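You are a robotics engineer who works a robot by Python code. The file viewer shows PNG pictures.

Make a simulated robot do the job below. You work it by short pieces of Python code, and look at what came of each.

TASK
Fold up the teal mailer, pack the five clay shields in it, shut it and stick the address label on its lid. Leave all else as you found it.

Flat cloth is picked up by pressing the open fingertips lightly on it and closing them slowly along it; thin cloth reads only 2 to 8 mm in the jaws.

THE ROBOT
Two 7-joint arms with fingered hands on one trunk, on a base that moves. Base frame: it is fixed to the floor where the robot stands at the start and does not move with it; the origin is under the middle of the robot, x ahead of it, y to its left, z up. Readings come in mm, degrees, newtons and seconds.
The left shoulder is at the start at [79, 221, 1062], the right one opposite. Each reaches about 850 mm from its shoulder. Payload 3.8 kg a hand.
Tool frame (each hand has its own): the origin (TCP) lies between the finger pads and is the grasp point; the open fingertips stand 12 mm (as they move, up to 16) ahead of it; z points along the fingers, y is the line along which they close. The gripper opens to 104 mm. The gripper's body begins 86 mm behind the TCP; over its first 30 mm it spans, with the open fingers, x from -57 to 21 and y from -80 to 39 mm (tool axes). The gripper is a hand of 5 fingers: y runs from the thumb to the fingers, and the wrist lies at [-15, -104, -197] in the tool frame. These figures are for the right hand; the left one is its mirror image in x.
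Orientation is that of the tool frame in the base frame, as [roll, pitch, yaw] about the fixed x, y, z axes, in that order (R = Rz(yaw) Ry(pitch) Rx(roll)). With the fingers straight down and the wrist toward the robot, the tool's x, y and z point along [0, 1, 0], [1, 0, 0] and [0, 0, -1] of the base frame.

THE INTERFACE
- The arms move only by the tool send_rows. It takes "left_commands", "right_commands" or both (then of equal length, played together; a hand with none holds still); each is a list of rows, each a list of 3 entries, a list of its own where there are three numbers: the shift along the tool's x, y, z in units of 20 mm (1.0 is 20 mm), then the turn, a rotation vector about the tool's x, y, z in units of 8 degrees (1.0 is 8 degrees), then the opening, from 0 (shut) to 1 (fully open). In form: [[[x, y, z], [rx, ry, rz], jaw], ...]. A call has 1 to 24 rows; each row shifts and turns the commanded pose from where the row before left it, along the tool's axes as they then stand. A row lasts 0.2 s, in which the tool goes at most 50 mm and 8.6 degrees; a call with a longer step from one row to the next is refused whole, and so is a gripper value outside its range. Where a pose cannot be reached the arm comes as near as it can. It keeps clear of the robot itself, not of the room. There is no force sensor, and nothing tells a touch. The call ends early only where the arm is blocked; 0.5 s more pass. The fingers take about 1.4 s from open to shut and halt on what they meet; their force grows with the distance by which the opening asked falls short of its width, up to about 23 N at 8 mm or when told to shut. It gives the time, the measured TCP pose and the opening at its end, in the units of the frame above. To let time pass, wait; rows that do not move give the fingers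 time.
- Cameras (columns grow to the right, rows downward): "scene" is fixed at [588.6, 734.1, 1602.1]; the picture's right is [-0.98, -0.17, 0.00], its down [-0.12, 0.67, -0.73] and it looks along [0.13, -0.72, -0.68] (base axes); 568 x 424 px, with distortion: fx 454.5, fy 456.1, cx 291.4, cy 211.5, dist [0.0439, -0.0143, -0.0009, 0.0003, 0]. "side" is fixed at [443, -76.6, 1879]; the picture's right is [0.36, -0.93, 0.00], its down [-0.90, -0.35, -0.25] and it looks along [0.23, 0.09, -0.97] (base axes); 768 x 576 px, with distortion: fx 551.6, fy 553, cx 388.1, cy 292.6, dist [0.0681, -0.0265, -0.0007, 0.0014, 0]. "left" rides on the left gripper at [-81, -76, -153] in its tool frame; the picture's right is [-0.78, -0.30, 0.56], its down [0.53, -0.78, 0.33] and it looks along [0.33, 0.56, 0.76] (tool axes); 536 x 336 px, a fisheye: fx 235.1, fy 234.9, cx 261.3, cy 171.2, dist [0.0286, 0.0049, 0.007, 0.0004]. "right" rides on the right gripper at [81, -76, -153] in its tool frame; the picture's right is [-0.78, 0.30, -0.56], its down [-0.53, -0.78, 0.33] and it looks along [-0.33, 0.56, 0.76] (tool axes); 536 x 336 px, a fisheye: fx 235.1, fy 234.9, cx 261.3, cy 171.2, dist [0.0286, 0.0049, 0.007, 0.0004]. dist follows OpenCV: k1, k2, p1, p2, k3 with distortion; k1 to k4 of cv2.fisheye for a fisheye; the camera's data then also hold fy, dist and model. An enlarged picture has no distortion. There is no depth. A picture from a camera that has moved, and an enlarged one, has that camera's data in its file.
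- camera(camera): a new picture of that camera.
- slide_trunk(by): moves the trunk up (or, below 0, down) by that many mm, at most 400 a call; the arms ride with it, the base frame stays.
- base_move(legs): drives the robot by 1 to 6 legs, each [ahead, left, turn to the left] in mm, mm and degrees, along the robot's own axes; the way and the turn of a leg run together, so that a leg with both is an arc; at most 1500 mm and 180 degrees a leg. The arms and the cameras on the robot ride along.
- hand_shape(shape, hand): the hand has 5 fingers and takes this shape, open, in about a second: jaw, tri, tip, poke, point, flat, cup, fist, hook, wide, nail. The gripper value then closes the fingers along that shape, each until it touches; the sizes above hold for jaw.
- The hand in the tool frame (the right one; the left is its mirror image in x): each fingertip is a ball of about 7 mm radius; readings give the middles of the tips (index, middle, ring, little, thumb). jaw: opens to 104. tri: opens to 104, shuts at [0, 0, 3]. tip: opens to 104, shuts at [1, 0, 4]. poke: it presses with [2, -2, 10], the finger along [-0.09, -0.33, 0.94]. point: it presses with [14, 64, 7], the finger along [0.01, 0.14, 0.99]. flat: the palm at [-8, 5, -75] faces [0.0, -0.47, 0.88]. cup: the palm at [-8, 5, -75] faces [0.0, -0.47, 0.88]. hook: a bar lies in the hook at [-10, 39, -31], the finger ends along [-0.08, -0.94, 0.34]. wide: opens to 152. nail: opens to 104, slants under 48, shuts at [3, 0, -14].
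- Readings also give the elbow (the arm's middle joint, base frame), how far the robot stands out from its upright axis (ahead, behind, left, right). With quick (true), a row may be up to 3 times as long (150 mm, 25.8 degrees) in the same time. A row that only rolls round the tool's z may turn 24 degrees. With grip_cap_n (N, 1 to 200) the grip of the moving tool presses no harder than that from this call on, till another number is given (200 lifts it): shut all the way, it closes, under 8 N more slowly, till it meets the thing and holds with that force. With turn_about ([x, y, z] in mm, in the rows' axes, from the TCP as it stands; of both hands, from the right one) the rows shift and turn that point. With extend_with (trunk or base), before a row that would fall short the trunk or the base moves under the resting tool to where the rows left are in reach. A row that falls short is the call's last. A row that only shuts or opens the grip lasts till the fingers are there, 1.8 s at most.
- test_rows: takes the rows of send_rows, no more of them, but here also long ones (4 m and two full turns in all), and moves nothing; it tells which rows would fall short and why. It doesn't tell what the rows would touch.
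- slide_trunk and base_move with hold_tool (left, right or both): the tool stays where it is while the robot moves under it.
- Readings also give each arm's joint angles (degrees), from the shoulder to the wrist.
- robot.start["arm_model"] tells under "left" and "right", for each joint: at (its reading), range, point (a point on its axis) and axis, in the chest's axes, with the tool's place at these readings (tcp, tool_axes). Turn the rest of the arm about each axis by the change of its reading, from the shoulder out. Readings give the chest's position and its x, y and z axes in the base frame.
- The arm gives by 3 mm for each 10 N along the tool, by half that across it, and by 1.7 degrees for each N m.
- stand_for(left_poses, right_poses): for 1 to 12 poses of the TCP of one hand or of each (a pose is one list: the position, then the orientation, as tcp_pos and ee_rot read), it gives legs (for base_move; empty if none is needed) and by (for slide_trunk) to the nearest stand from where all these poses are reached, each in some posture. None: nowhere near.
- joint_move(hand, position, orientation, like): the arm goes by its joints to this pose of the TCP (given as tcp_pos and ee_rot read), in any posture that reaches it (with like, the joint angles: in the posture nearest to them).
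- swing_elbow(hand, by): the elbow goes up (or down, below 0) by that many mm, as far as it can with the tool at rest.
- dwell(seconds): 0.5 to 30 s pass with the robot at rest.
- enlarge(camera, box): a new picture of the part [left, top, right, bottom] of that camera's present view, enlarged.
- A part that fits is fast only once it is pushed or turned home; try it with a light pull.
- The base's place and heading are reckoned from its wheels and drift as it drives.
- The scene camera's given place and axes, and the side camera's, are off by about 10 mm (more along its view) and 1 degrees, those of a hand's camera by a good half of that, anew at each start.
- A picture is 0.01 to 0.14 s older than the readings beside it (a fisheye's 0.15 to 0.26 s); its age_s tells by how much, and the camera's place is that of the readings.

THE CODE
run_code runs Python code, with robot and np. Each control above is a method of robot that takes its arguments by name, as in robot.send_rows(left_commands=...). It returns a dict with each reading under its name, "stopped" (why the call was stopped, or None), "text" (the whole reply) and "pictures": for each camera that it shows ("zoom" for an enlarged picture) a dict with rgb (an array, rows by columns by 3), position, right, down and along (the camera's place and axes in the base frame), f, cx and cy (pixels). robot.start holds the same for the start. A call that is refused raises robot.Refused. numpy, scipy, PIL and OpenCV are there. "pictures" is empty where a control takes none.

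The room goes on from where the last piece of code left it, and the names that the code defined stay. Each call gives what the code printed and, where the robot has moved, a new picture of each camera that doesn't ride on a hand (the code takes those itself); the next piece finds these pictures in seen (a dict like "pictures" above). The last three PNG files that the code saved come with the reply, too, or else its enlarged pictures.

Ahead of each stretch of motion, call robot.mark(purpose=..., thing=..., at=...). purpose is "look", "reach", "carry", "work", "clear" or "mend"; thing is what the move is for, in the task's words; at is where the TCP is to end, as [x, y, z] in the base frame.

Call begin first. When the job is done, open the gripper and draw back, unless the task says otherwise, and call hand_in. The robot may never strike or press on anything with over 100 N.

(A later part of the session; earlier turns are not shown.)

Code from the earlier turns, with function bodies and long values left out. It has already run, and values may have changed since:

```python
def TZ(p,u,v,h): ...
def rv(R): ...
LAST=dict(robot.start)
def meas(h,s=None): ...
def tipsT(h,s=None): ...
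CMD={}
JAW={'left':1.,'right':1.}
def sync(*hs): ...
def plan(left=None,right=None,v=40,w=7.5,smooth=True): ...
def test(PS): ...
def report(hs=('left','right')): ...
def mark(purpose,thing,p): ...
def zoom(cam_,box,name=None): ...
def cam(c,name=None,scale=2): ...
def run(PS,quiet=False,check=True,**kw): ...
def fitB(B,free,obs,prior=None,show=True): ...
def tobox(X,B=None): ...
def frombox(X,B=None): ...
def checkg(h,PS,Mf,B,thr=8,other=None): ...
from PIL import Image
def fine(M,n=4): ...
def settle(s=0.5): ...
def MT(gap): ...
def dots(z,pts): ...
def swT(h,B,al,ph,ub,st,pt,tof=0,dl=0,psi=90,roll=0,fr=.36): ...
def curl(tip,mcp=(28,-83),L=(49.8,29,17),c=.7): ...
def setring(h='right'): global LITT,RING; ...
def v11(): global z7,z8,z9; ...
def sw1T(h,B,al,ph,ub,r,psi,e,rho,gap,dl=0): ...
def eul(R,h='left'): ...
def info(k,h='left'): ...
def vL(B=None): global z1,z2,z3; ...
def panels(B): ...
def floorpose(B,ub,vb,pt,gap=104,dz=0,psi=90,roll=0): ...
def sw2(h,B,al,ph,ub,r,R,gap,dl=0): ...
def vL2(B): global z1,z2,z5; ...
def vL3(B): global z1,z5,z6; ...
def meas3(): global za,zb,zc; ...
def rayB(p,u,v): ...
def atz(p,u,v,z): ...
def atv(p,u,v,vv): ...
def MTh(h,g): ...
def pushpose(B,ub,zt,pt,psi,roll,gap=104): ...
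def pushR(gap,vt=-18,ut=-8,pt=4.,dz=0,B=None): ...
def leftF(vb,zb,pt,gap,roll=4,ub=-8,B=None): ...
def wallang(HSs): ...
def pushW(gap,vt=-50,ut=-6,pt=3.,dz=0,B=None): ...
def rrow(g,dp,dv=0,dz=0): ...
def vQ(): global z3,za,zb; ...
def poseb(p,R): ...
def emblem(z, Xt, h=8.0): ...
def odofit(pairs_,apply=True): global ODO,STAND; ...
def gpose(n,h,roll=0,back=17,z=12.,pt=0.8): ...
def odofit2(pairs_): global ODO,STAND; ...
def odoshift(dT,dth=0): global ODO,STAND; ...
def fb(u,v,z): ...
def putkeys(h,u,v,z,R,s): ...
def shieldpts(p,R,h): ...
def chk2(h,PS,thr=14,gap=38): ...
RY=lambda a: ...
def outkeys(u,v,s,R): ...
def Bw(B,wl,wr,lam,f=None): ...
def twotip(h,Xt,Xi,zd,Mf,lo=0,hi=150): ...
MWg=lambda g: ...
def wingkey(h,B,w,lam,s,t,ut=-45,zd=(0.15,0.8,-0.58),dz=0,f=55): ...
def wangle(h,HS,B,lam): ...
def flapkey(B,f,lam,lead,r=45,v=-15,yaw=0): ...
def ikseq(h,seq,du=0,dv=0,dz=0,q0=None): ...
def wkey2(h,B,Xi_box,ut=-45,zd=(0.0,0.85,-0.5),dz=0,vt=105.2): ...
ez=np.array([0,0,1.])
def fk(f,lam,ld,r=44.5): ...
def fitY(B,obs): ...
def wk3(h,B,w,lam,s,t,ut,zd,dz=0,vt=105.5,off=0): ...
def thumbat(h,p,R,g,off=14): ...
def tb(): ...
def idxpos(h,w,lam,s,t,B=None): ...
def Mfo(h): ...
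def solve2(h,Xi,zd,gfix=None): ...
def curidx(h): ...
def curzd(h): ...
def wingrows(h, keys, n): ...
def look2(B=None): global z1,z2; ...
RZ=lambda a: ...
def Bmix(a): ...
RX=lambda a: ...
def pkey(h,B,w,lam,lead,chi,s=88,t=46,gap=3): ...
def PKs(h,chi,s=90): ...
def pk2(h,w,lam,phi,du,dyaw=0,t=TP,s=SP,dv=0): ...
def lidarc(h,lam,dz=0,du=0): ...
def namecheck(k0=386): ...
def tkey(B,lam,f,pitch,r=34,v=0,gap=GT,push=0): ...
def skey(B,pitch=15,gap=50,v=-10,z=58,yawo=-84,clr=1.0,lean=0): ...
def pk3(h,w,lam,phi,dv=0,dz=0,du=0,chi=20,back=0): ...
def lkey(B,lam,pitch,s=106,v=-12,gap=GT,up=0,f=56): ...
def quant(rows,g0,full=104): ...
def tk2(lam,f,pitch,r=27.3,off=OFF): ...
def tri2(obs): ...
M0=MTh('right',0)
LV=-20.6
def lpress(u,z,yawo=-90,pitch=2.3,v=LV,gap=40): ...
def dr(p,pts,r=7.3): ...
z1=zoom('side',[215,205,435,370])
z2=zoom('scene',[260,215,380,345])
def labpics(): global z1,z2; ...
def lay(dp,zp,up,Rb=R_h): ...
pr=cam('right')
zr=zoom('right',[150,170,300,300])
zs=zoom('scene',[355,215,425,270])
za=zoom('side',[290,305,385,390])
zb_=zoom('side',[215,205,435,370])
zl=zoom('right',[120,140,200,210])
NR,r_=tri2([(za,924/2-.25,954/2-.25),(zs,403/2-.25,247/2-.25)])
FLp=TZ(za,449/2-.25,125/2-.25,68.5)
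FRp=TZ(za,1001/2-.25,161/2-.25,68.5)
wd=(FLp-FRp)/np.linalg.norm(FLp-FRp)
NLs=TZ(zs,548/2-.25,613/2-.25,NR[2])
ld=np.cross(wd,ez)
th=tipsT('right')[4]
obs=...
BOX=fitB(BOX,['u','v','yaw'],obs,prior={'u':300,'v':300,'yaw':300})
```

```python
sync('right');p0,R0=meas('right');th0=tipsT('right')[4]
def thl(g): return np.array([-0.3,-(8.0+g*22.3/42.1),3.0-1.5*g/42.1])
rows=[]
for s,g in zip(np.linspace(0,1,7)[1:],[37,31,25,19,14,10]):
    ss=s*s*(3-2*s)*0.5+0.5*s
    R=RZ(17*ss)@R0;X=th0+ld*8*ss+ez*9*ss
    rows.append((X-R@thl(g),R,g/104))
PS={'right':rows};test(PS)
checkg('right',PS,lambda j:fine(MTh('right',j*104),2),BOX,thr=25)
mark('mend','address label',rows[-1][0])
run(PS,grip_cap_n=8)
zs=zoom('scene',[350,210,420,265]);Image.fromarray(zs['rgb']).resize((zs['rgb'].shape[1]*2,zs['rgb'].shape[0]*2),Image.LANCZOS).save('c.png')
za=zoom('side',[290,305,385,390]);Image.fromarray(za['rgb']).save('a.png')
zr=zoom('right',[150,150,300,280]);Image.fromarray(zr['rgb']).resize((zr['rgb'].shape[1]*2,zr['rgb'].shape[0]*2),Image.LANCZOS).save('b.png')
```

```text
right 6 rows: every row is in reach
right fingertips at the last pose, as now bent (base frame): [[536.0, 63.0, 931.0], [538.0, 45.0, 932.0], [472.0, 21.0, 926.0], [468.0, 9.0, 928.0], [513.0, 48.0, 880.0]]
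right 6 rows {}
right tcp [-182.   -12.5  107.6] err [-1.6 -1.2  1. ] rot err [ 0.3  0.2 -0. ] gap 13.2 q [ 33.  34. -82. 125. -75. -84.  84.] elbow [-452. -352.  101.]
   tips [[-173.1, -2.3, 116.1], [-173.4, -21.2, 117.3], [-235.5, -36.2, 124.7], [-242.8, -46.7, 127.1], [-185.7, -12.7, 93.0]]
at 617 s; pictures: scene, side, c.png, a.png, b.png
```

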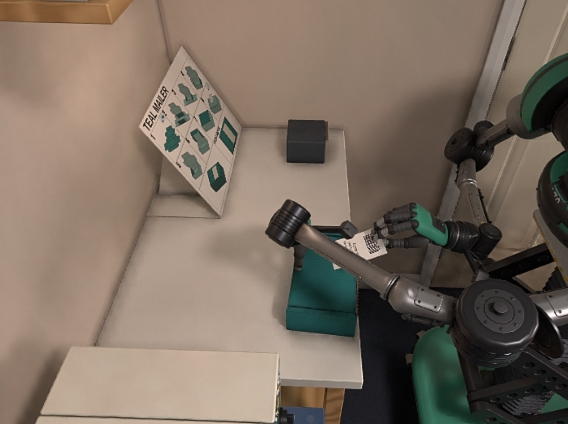

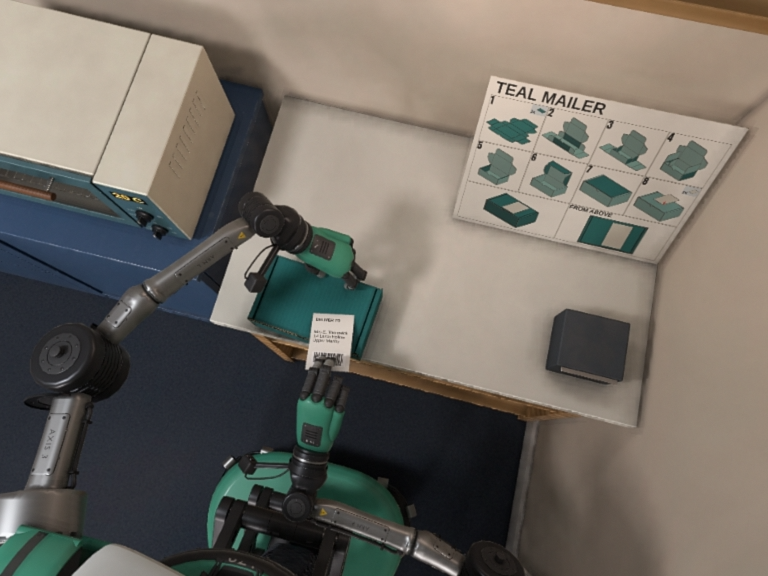

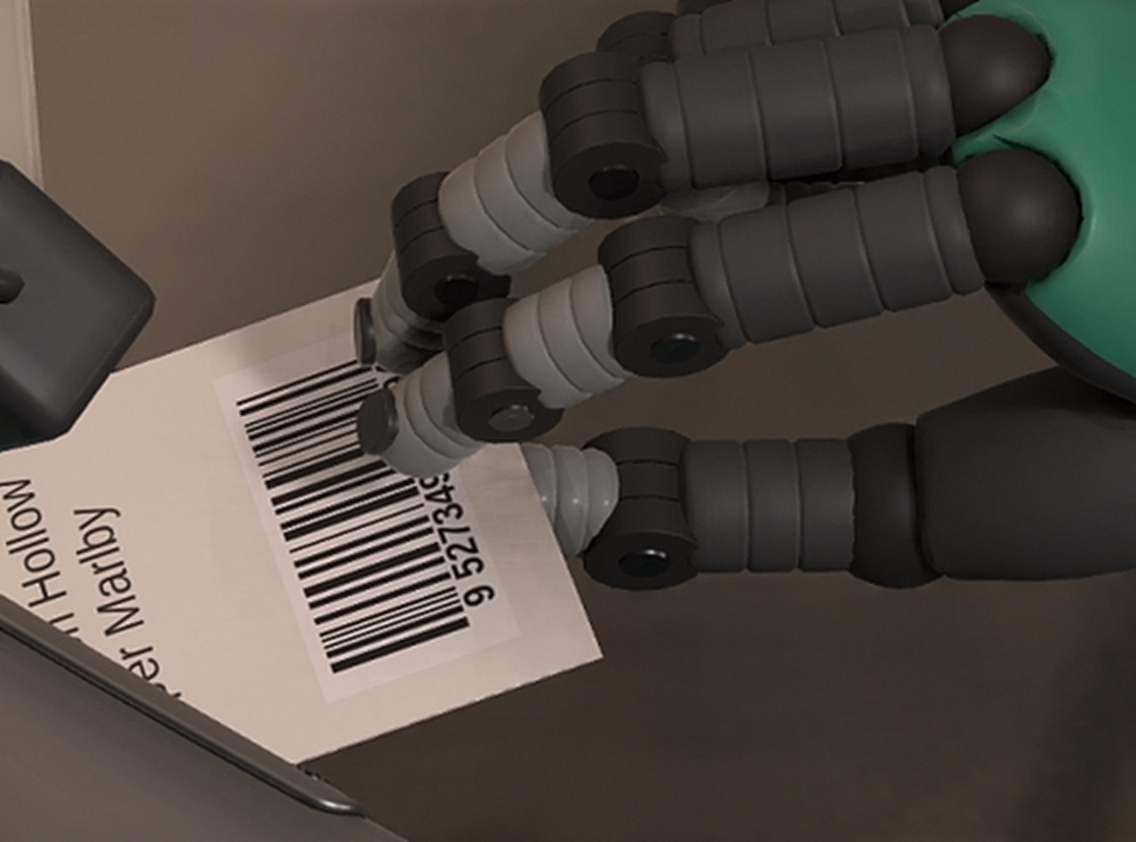

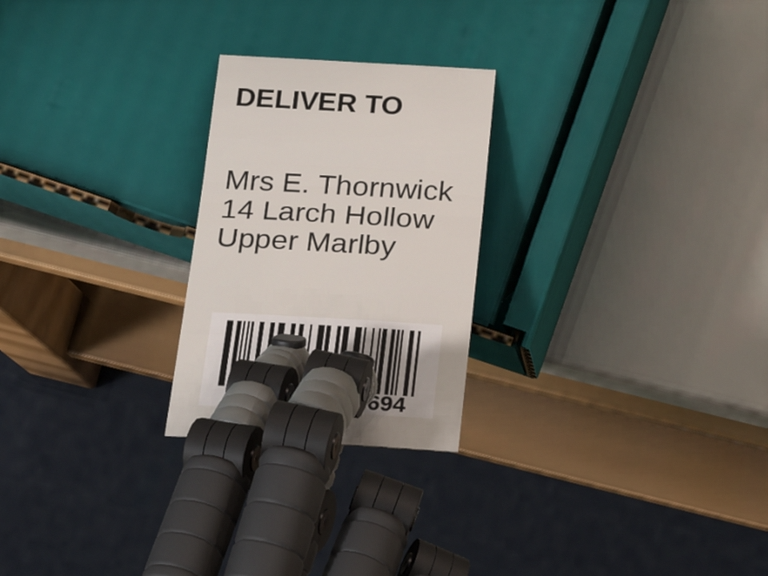

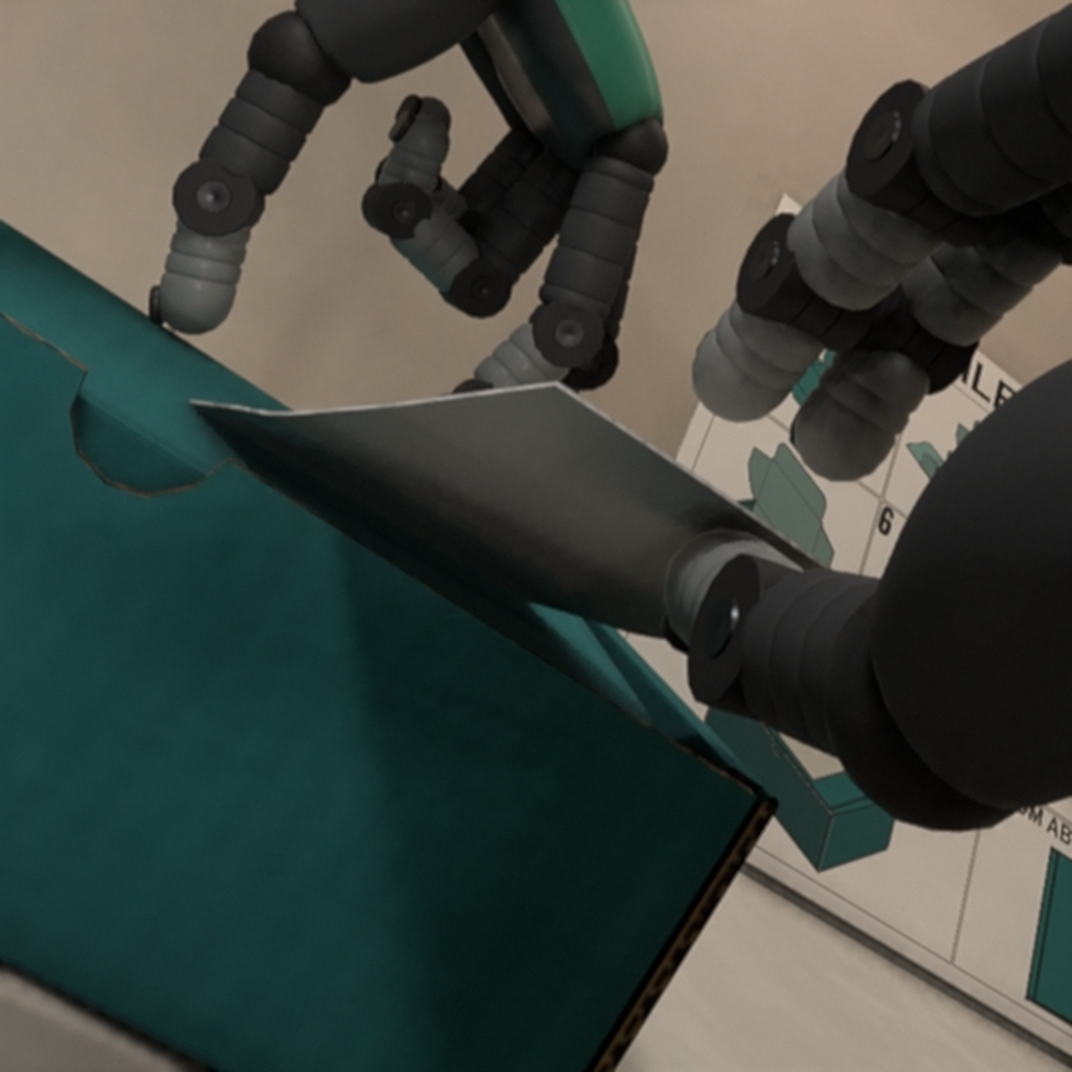

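```python
p0,R0=CMD['right']
run({'right':[(p0,R0,0.0)]},grip_cap_n=8);settle();report(('right',))
zs=zoom('scene',[350,210,420,265]);Image.fromarray(zs['rgb']).resize((zs['rgb'].shape[1]*2,zs['rgb'].shape[0]*2),Image.LANCZOS).save('c.png')
za=zoom('side',[290,305,385,390]);Image.fromarray(za['rgb']).resize((1536,1152),Image.LANCZOS).save('a.png')
zr=zoom('right',[150,150,300,280]);Image.fromarray(zr['rgb']).resize((zr['rgb'].shape[1]*2,zr['rgb'].shape[0]*2),Image.LANCZOS).save('b.png')
```

```text
right tcp [-181.9  -12.5  107.5] err [-1.5 -1.2  0.9] rot err [ 0.3  0.2 -0.2] gap 8.0 q [ 33.  34. -82. 125. -75. -84.  84.] elbow [-449. -351.   95.]
   tips [[-177.4, -3.7, 110.7], [-177.7, -21.2, 112.3], [-242.1, -34.9, 127.6], [-247.6, -46.1, 130.1], [-185.0, -12.3, 101.7]]
right tcp [-181.9  -12.5  107.6] err [-1.5 -1.2  1. ] rot err [ 0.3  0.2 -0.1] gap 7.8 q [ 33.  34. -82. 125. -75. -84.  84.] elbow [-449. -351.   95.]
   tips [[-176.6, -4.1, 111.5], [-177.7, -21.2, 112.4], [-244.2, -34.9, 130.5], [-248.6, -48.0, 133.1], [-183.3, -12.3, 101.0]]
at 618 s; pictures: scene, side, c.png, a.png, b.png
```

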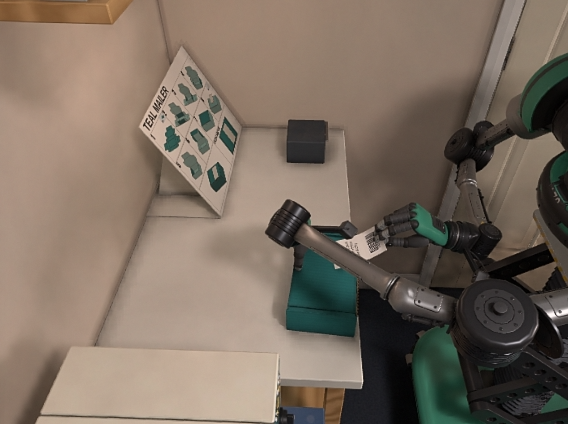

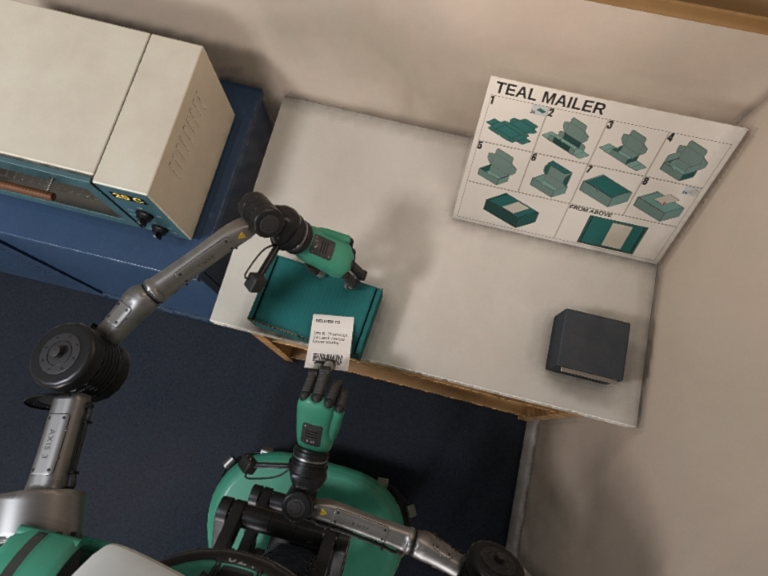

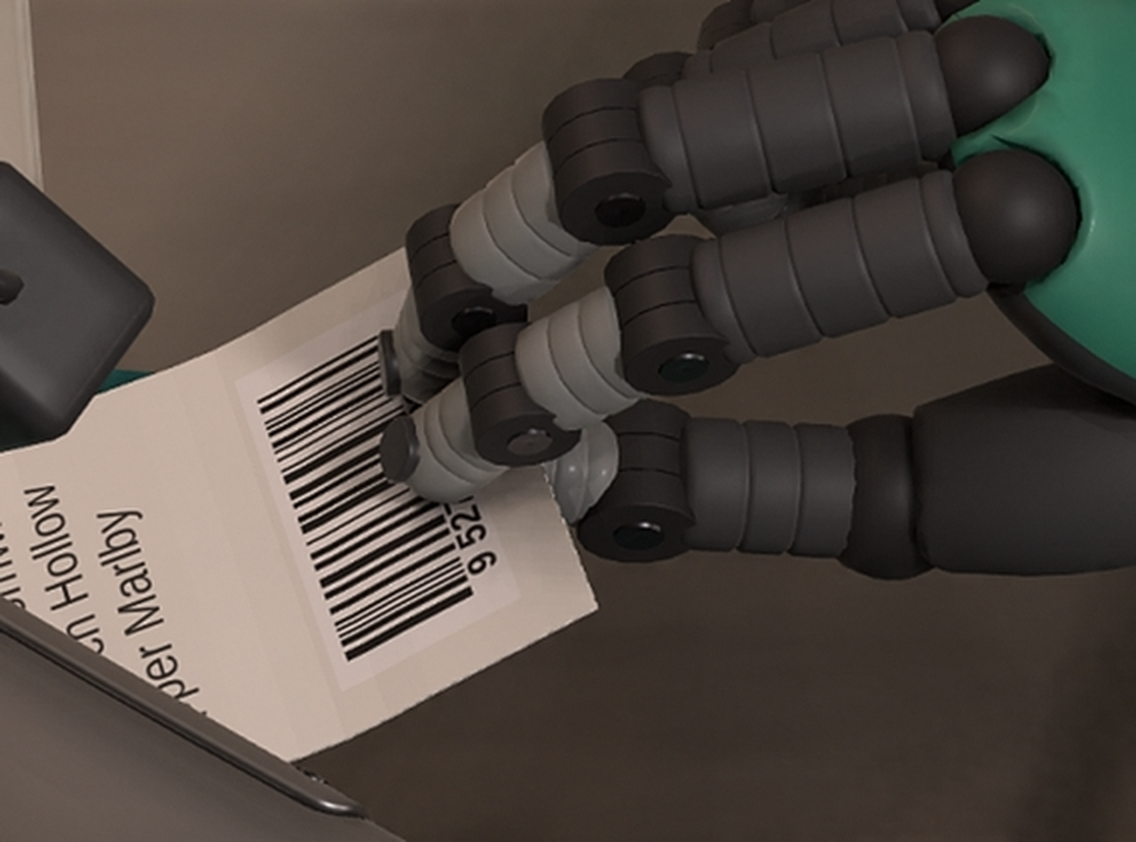

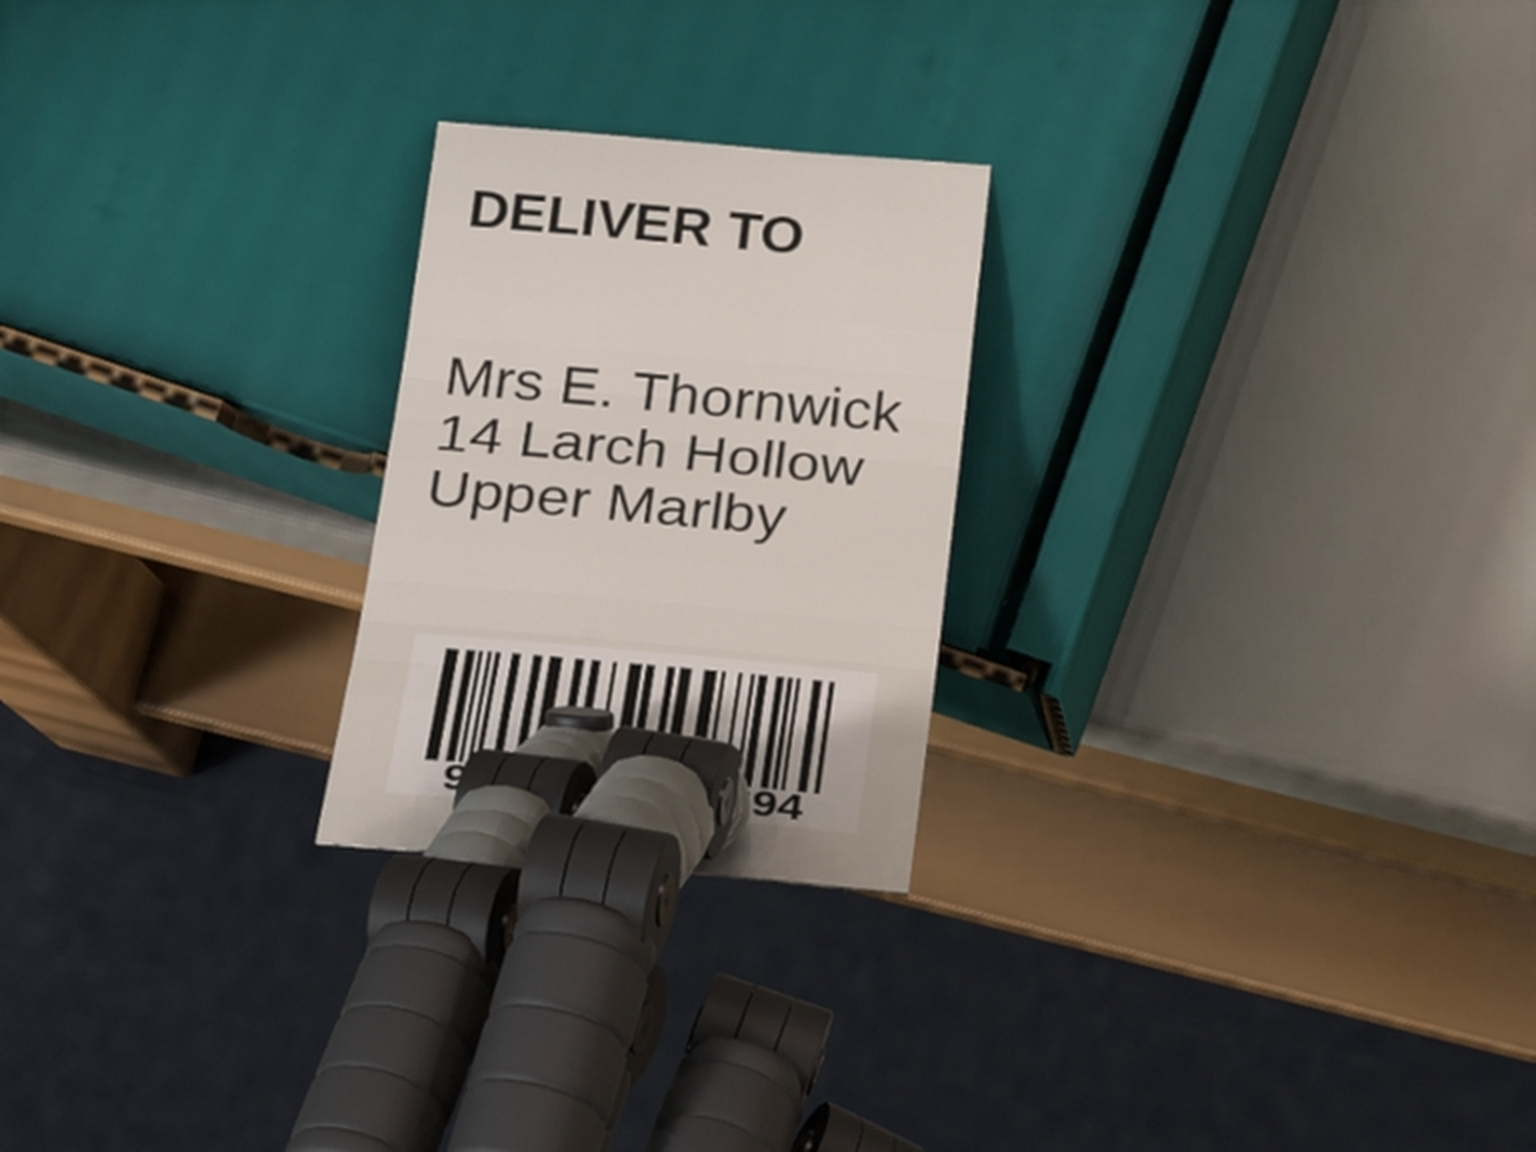

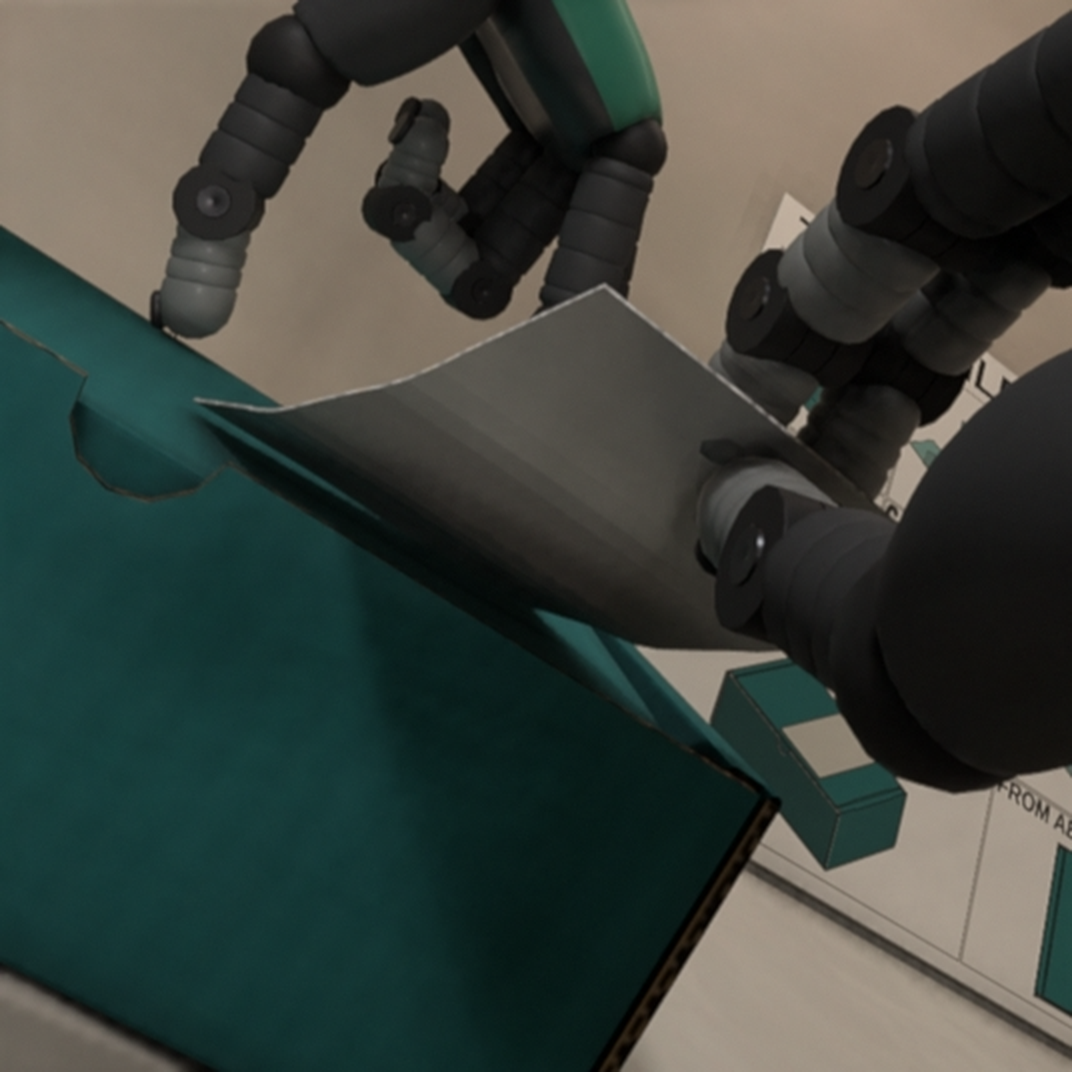

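```python
sync();p0,R0=meas('right');cp=np.array([0,-0.5,3.0]);pin0=p0+R0@cp
FLp=TZ(za,437/2-.25,122/2-.25,68.5);FRp=TZ(za,991/2-.25,165/2-.25,68.5);wd=(FLp-FRp)/np.linalg.norm(FLp-FRp);ly=np.degrees(np.arctan2(-wd[0],wd[1]));print('label yaw',ly,'centre offset',((FLp+FRp)/2-pin0)@wd)
offv=((FLp+FRp)/2-pin0)@wd
Rrel=RZ(-ly)@R0
def lay(dp,zp,up,vp=None,yaw=None):
    Rx=RZ(BOX['yaw'] if yaw is None else yaw)@RY(dp)@Rrel
    return frombox([up,LV-offv if vp is None else vp,zp],BOX)-Rx@cp,Rx
Ra=RZ(ly)@RY(-16)@Rrel
k1=(pin0+[0,0,24]-Ra@cp,Ra);k2=lay(-22,136,-65,vp=-32,yaw=0);k3=lay(-22,130,-42)
hov=lpress(84,108,pitch=1.2,v=-5);pL0,RL0=CMD['left']
PS=plan(right=[(k1[0],k1[1],0.0,14),(k2[0],k2[1],0.0,20),(k3[0],k3[1],0.0,14)],left=[(pL0+[6,0,22],RL0,JAW['left'],14),(hov[0],hov[1],JAW['left'],14),(hov[0]+[0,0,.5],hov[1],JAW['left'],0.2)],w=6);test(PS)
checkg('right',PS,lambda j:fine(M0,2),BOX,thr=25)
mark('carry','address label',k3[0])
run(PS);settle();labpics();report()
```

```text
label yaw 9.435630850232247 centre offset 1.4384769372901578
left 8 rows: every row is in reach
left fingertips at the last pose, as now bent (base frame): [[703.0, 90.0, 908.0], [720.0, 91.0, 908.0], [735.0, 127.0, 967.0], [746.0, 130.0, 973.0], [709.0, 145.0, 908.0]]
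right 8 rows: every row is in reach
right fingertips at the last pose, as now bent (base frame): [[587.0, 105.0, 936.0], [583.0, 88.0, 937.0], [515.0, 82.0, 927.0], [508.0, 70.0, 928.0], [583.0, 98.0, 924.0]]
right 8 rows {'thumb/front': (22.0, 7)}
left tcp [ 13.6  30.3 112.9] err [ 1.  -1.  -6.3] rot err [-0.3  0.  -0. ] gap 40.7 q [ 91.  13. -74.  42. -70.  78. 110.] elbow [-262.  265.  299.]
   tips [[3.8, 3.9, 109.4], [19.7, 2.6, 109.2], [39.2, 36.3, 168.6], [50.6, 37.7, 174.8], [16.5, 58.6, 109.3]]
right tcp [-116.3   27.3  133. ] err [0.7 1.6 2.4] rot err [-0.3 -0.1  0.4] gap 2.2 q [ 39.  13. -80.  92. -93. -93.  93.] elbow [-408. -247.   83.]
   tips [[-111.4, 35.3, 136.8], [-115.6, 19.0, 137.8], [-185.6, 20.2, 131.0], [-193.8, 8.8, 129.7], [-114.0, 28.0, 125.4]]
left tcp [ 13.7  30.4 112.8] err [ 1.  -0.9 -6.4] rot err [-0.3  0.  -0. ] gap 40.7 q [ 91.  13. -74.  42. -70.  78. 110.] elbow [-262.  265.  299.]
   tips [[3.8, 4.0, 109.3], [19.7, 2.7, 109.1], [39.2, 36.4, 168.5], [50.6, 37.8, 174.7], [16.5, 58.7, 109.2]]
right tcp [-116.2   26.3  131.7] err [0.8 0.6 1.1] rot err [-0.4 -0.1  0.3] gap 2.2 q [ 39.  13. -80.  92. -94. -93.  93.] elbow [-408. -247.   83.]
   tips [[-111.3, 34.3, 135.4], [-115.6, 18.0, 136.5], [-185.6, 19.3, 129.8], [-193.7, 7.9, 128.5], [-113.9, 26.9, 124.1]]
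at 622 s; pictures: scene, side, c.png, b.png, a.png
```

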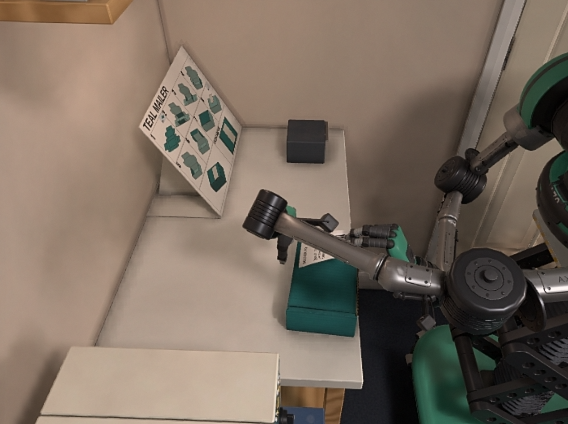

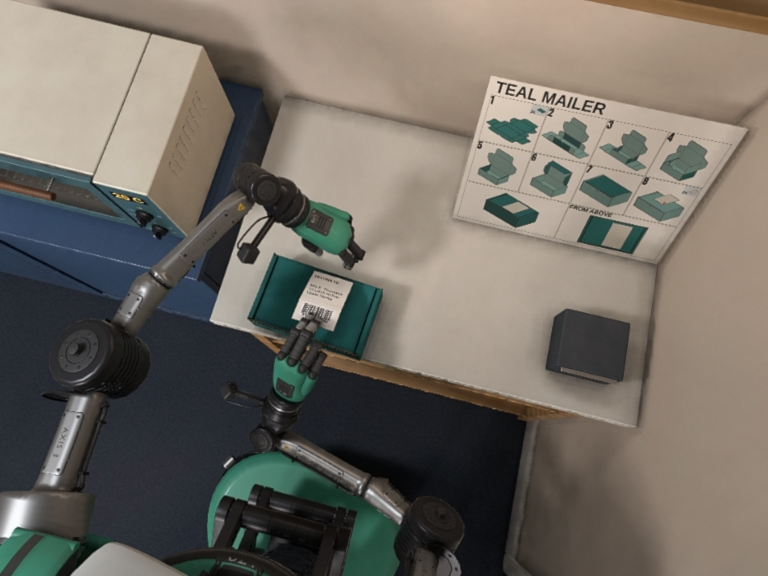

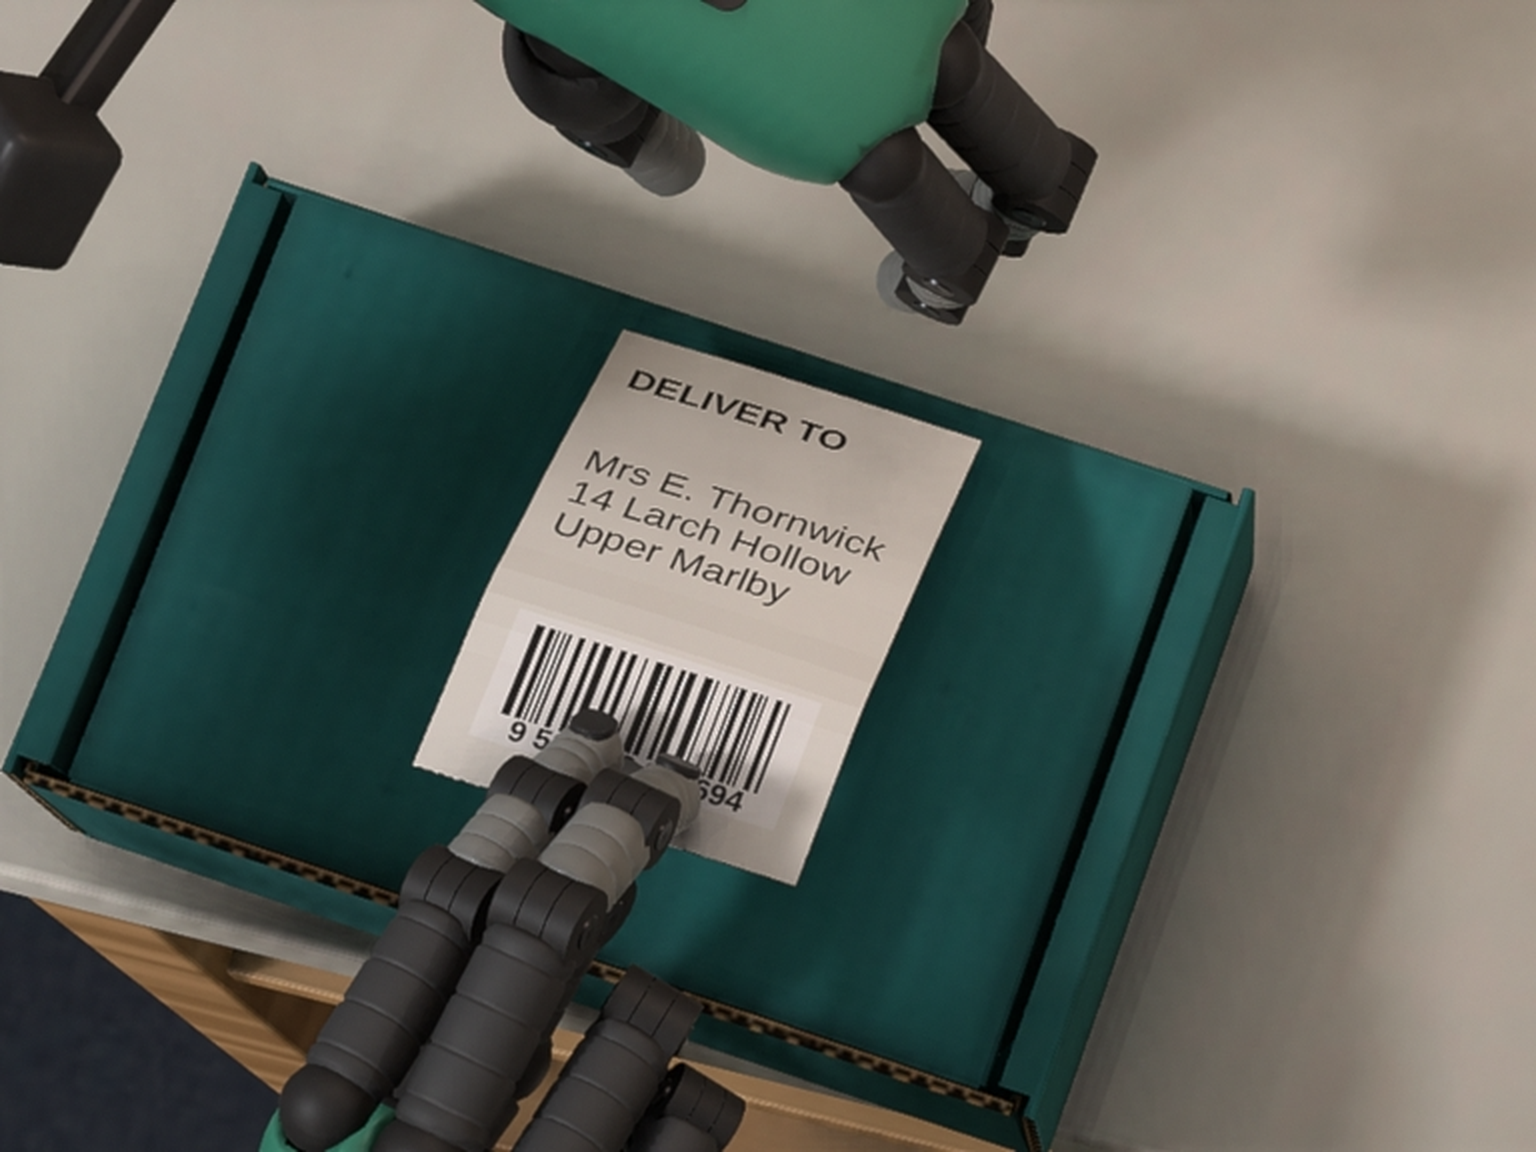

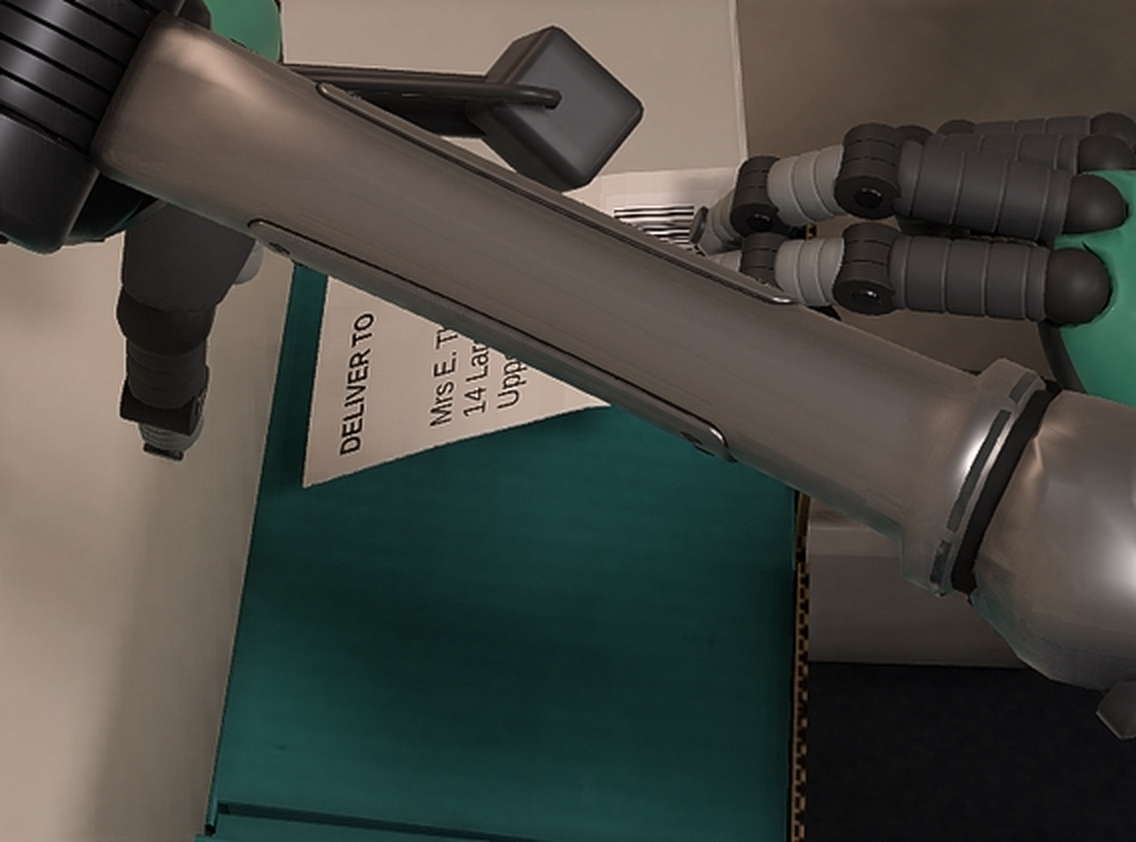

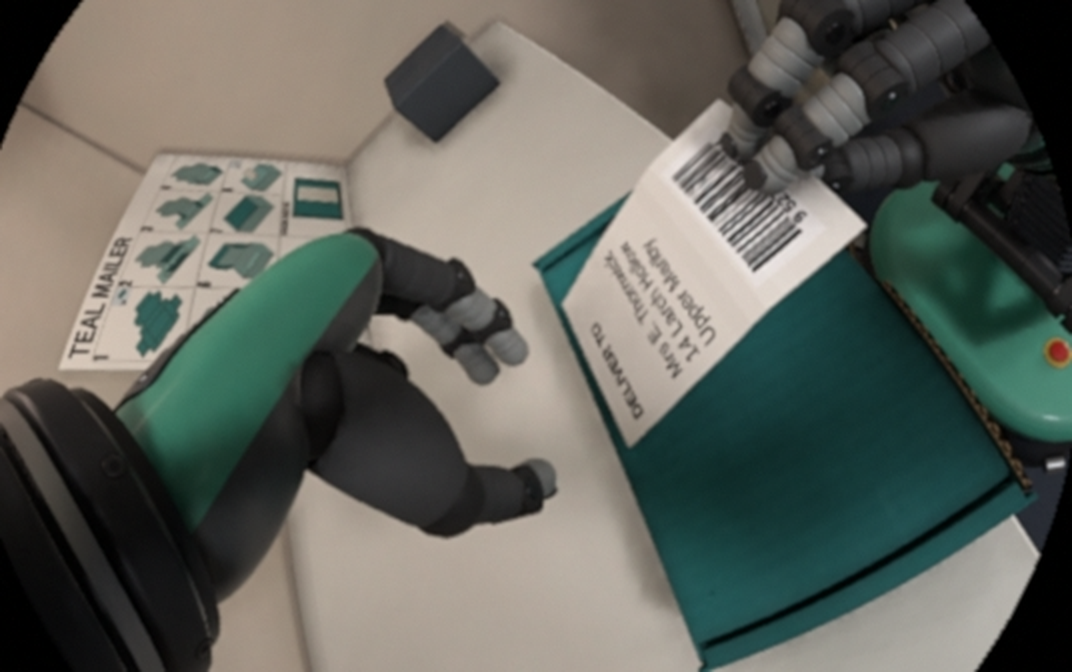

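```python
X,r_=tri2([(z1,623/2-.25,330/2-.25),(z2,303/2-.25,488/2-.25)]);FLb=tobox(X,BOX)[0];print('FL',FLb,r_)
for dz in (-2,0,2):
    Y=TZ(z1,981/2-.25,440/2-.25,X[2]+dz);print(dz,'FR',tobox(Y,BOX).round(1),np.linalg.norm(Y-X).round(1))
p,R=meas('right');pin=tobox(p+R@cp,BOX)[0];print('pin',pin)
for k,a_ in {'NL':(412,766),'NR':(796,886)}.items():
    print(k,tobox(TZ(z1,a_[0]/2-.25,a_[1]/2-.25,pin[2]+0.8),BOX).round(1))
zr=zoom('right',[130,160,300,310]);Image.fromarray(zr['rgb']).resize((zr['rgb'].shape[1]*2,zr['rgb'].shape[0]*2),Image.LANCZOS).save('b.png')
```

```text
FL [53.5 19.5 89.5] [0.0, 0.0]
-2 FR [[ 55.4 -56.2  87.5]] 75.8
0 FR [[ 54.9 -56.5  89.5]] 76.0
2 FR [[ 54.4 -56.8  91.5]] 76.3
pin [-41.2 -21.3 131.1]
NL [[-50.1  18.2 131.9]]
NR [[-48.6 -58.3 131.9]]
at 622 s; pictures: b.png
```

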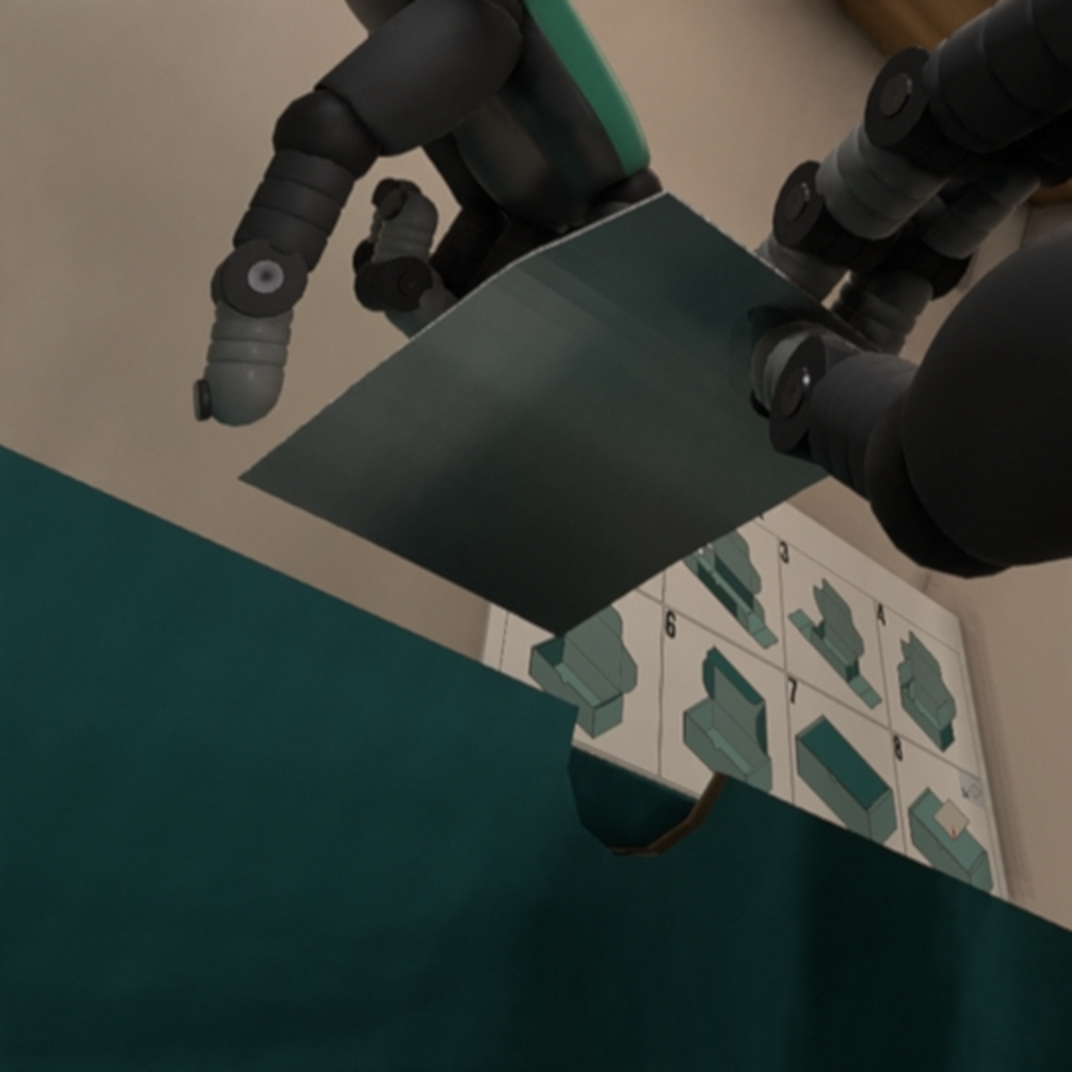

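```python
sync('right');p,R=meas('right');R_h=RZ(-1.05)@R;vpin=pin[1]-0.5
def lay(dp,zp,up):
    Rx=RZ(BOX['yaw'])@RY(dp)@RZ(-BOX['yaw'])@R_h
    return frombox([up,vpin,zp],BOX)-Rx@cp,Rx
ks=[lay(0,116,-37.4),lay(2,110.5,-37.6),lay(13,106,-40.6),lay(27,102,-40.9)]
PS=plan(right=[(k[0],k[1],0.0,s) for k,s in zip(ks,(8,4,4,4))],w=5);test(PS)
checkg('right',PS,lambda j:fine(M0,2),BOX,thr=10)
mark('carry','address label',ks[-1][0])
run(PS);settle();labpics();report(('right',))
p,R=meas('right');print(tobox(p+R@cp,BOX))
```

```text
right 10 rows: every row is in reach
right fingertips at the last pose, as now bent (base frame): [[589.0, 106.0, 905.0], [587.0, 89.0, 907.0], [522.0, 83.0, 933.0], [515.0, 72.0, 935.0], [582.0, 98.0, 896.0]]
right 10 rows {'thumb/front': (3.3, 3), 'thumb/lid': (6.2, 3), 'thumb/tuck': (6.2, 3)}
right tcp [-116.4   25.3  104. ] err [-1.1 -0.5  0.1] rot err [ 0.1 -0.2 -0.3] gap 2.3 q [ 34.  12. -72. 106. -71. -89.  74.] elbow [-428. -245.   71.]
   tips [[-110.2, 33.1, 105.4], [-113.9, 16.8, 107.7], [-179.4, 19.3, 133.3], [-187.6, 8.1, 135.5], [-117.8, 26.2, 96.2]]
right tcp [-116.6   25.1  102.1] err [-1.2 -0.6 -1.8] rot err [ 0.1 -0.2 -0.3] gap 2.3 q [ 34.  12. -72. 106. -71. -89.  74.] elbow [-428. -246.   71.]
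   tips [[-110.3, 32.9, 103.5], [-114.1, 16.7, 105.8], [-179.5, 19.1, 131.4], [-187.7, 7.9, 133.6], [-117.9, 26.1, 94.3]]
[[-42.1 -22.6 100.2]]
at 624 s; pictures: scene, side, c.png, b.png, a.png
```

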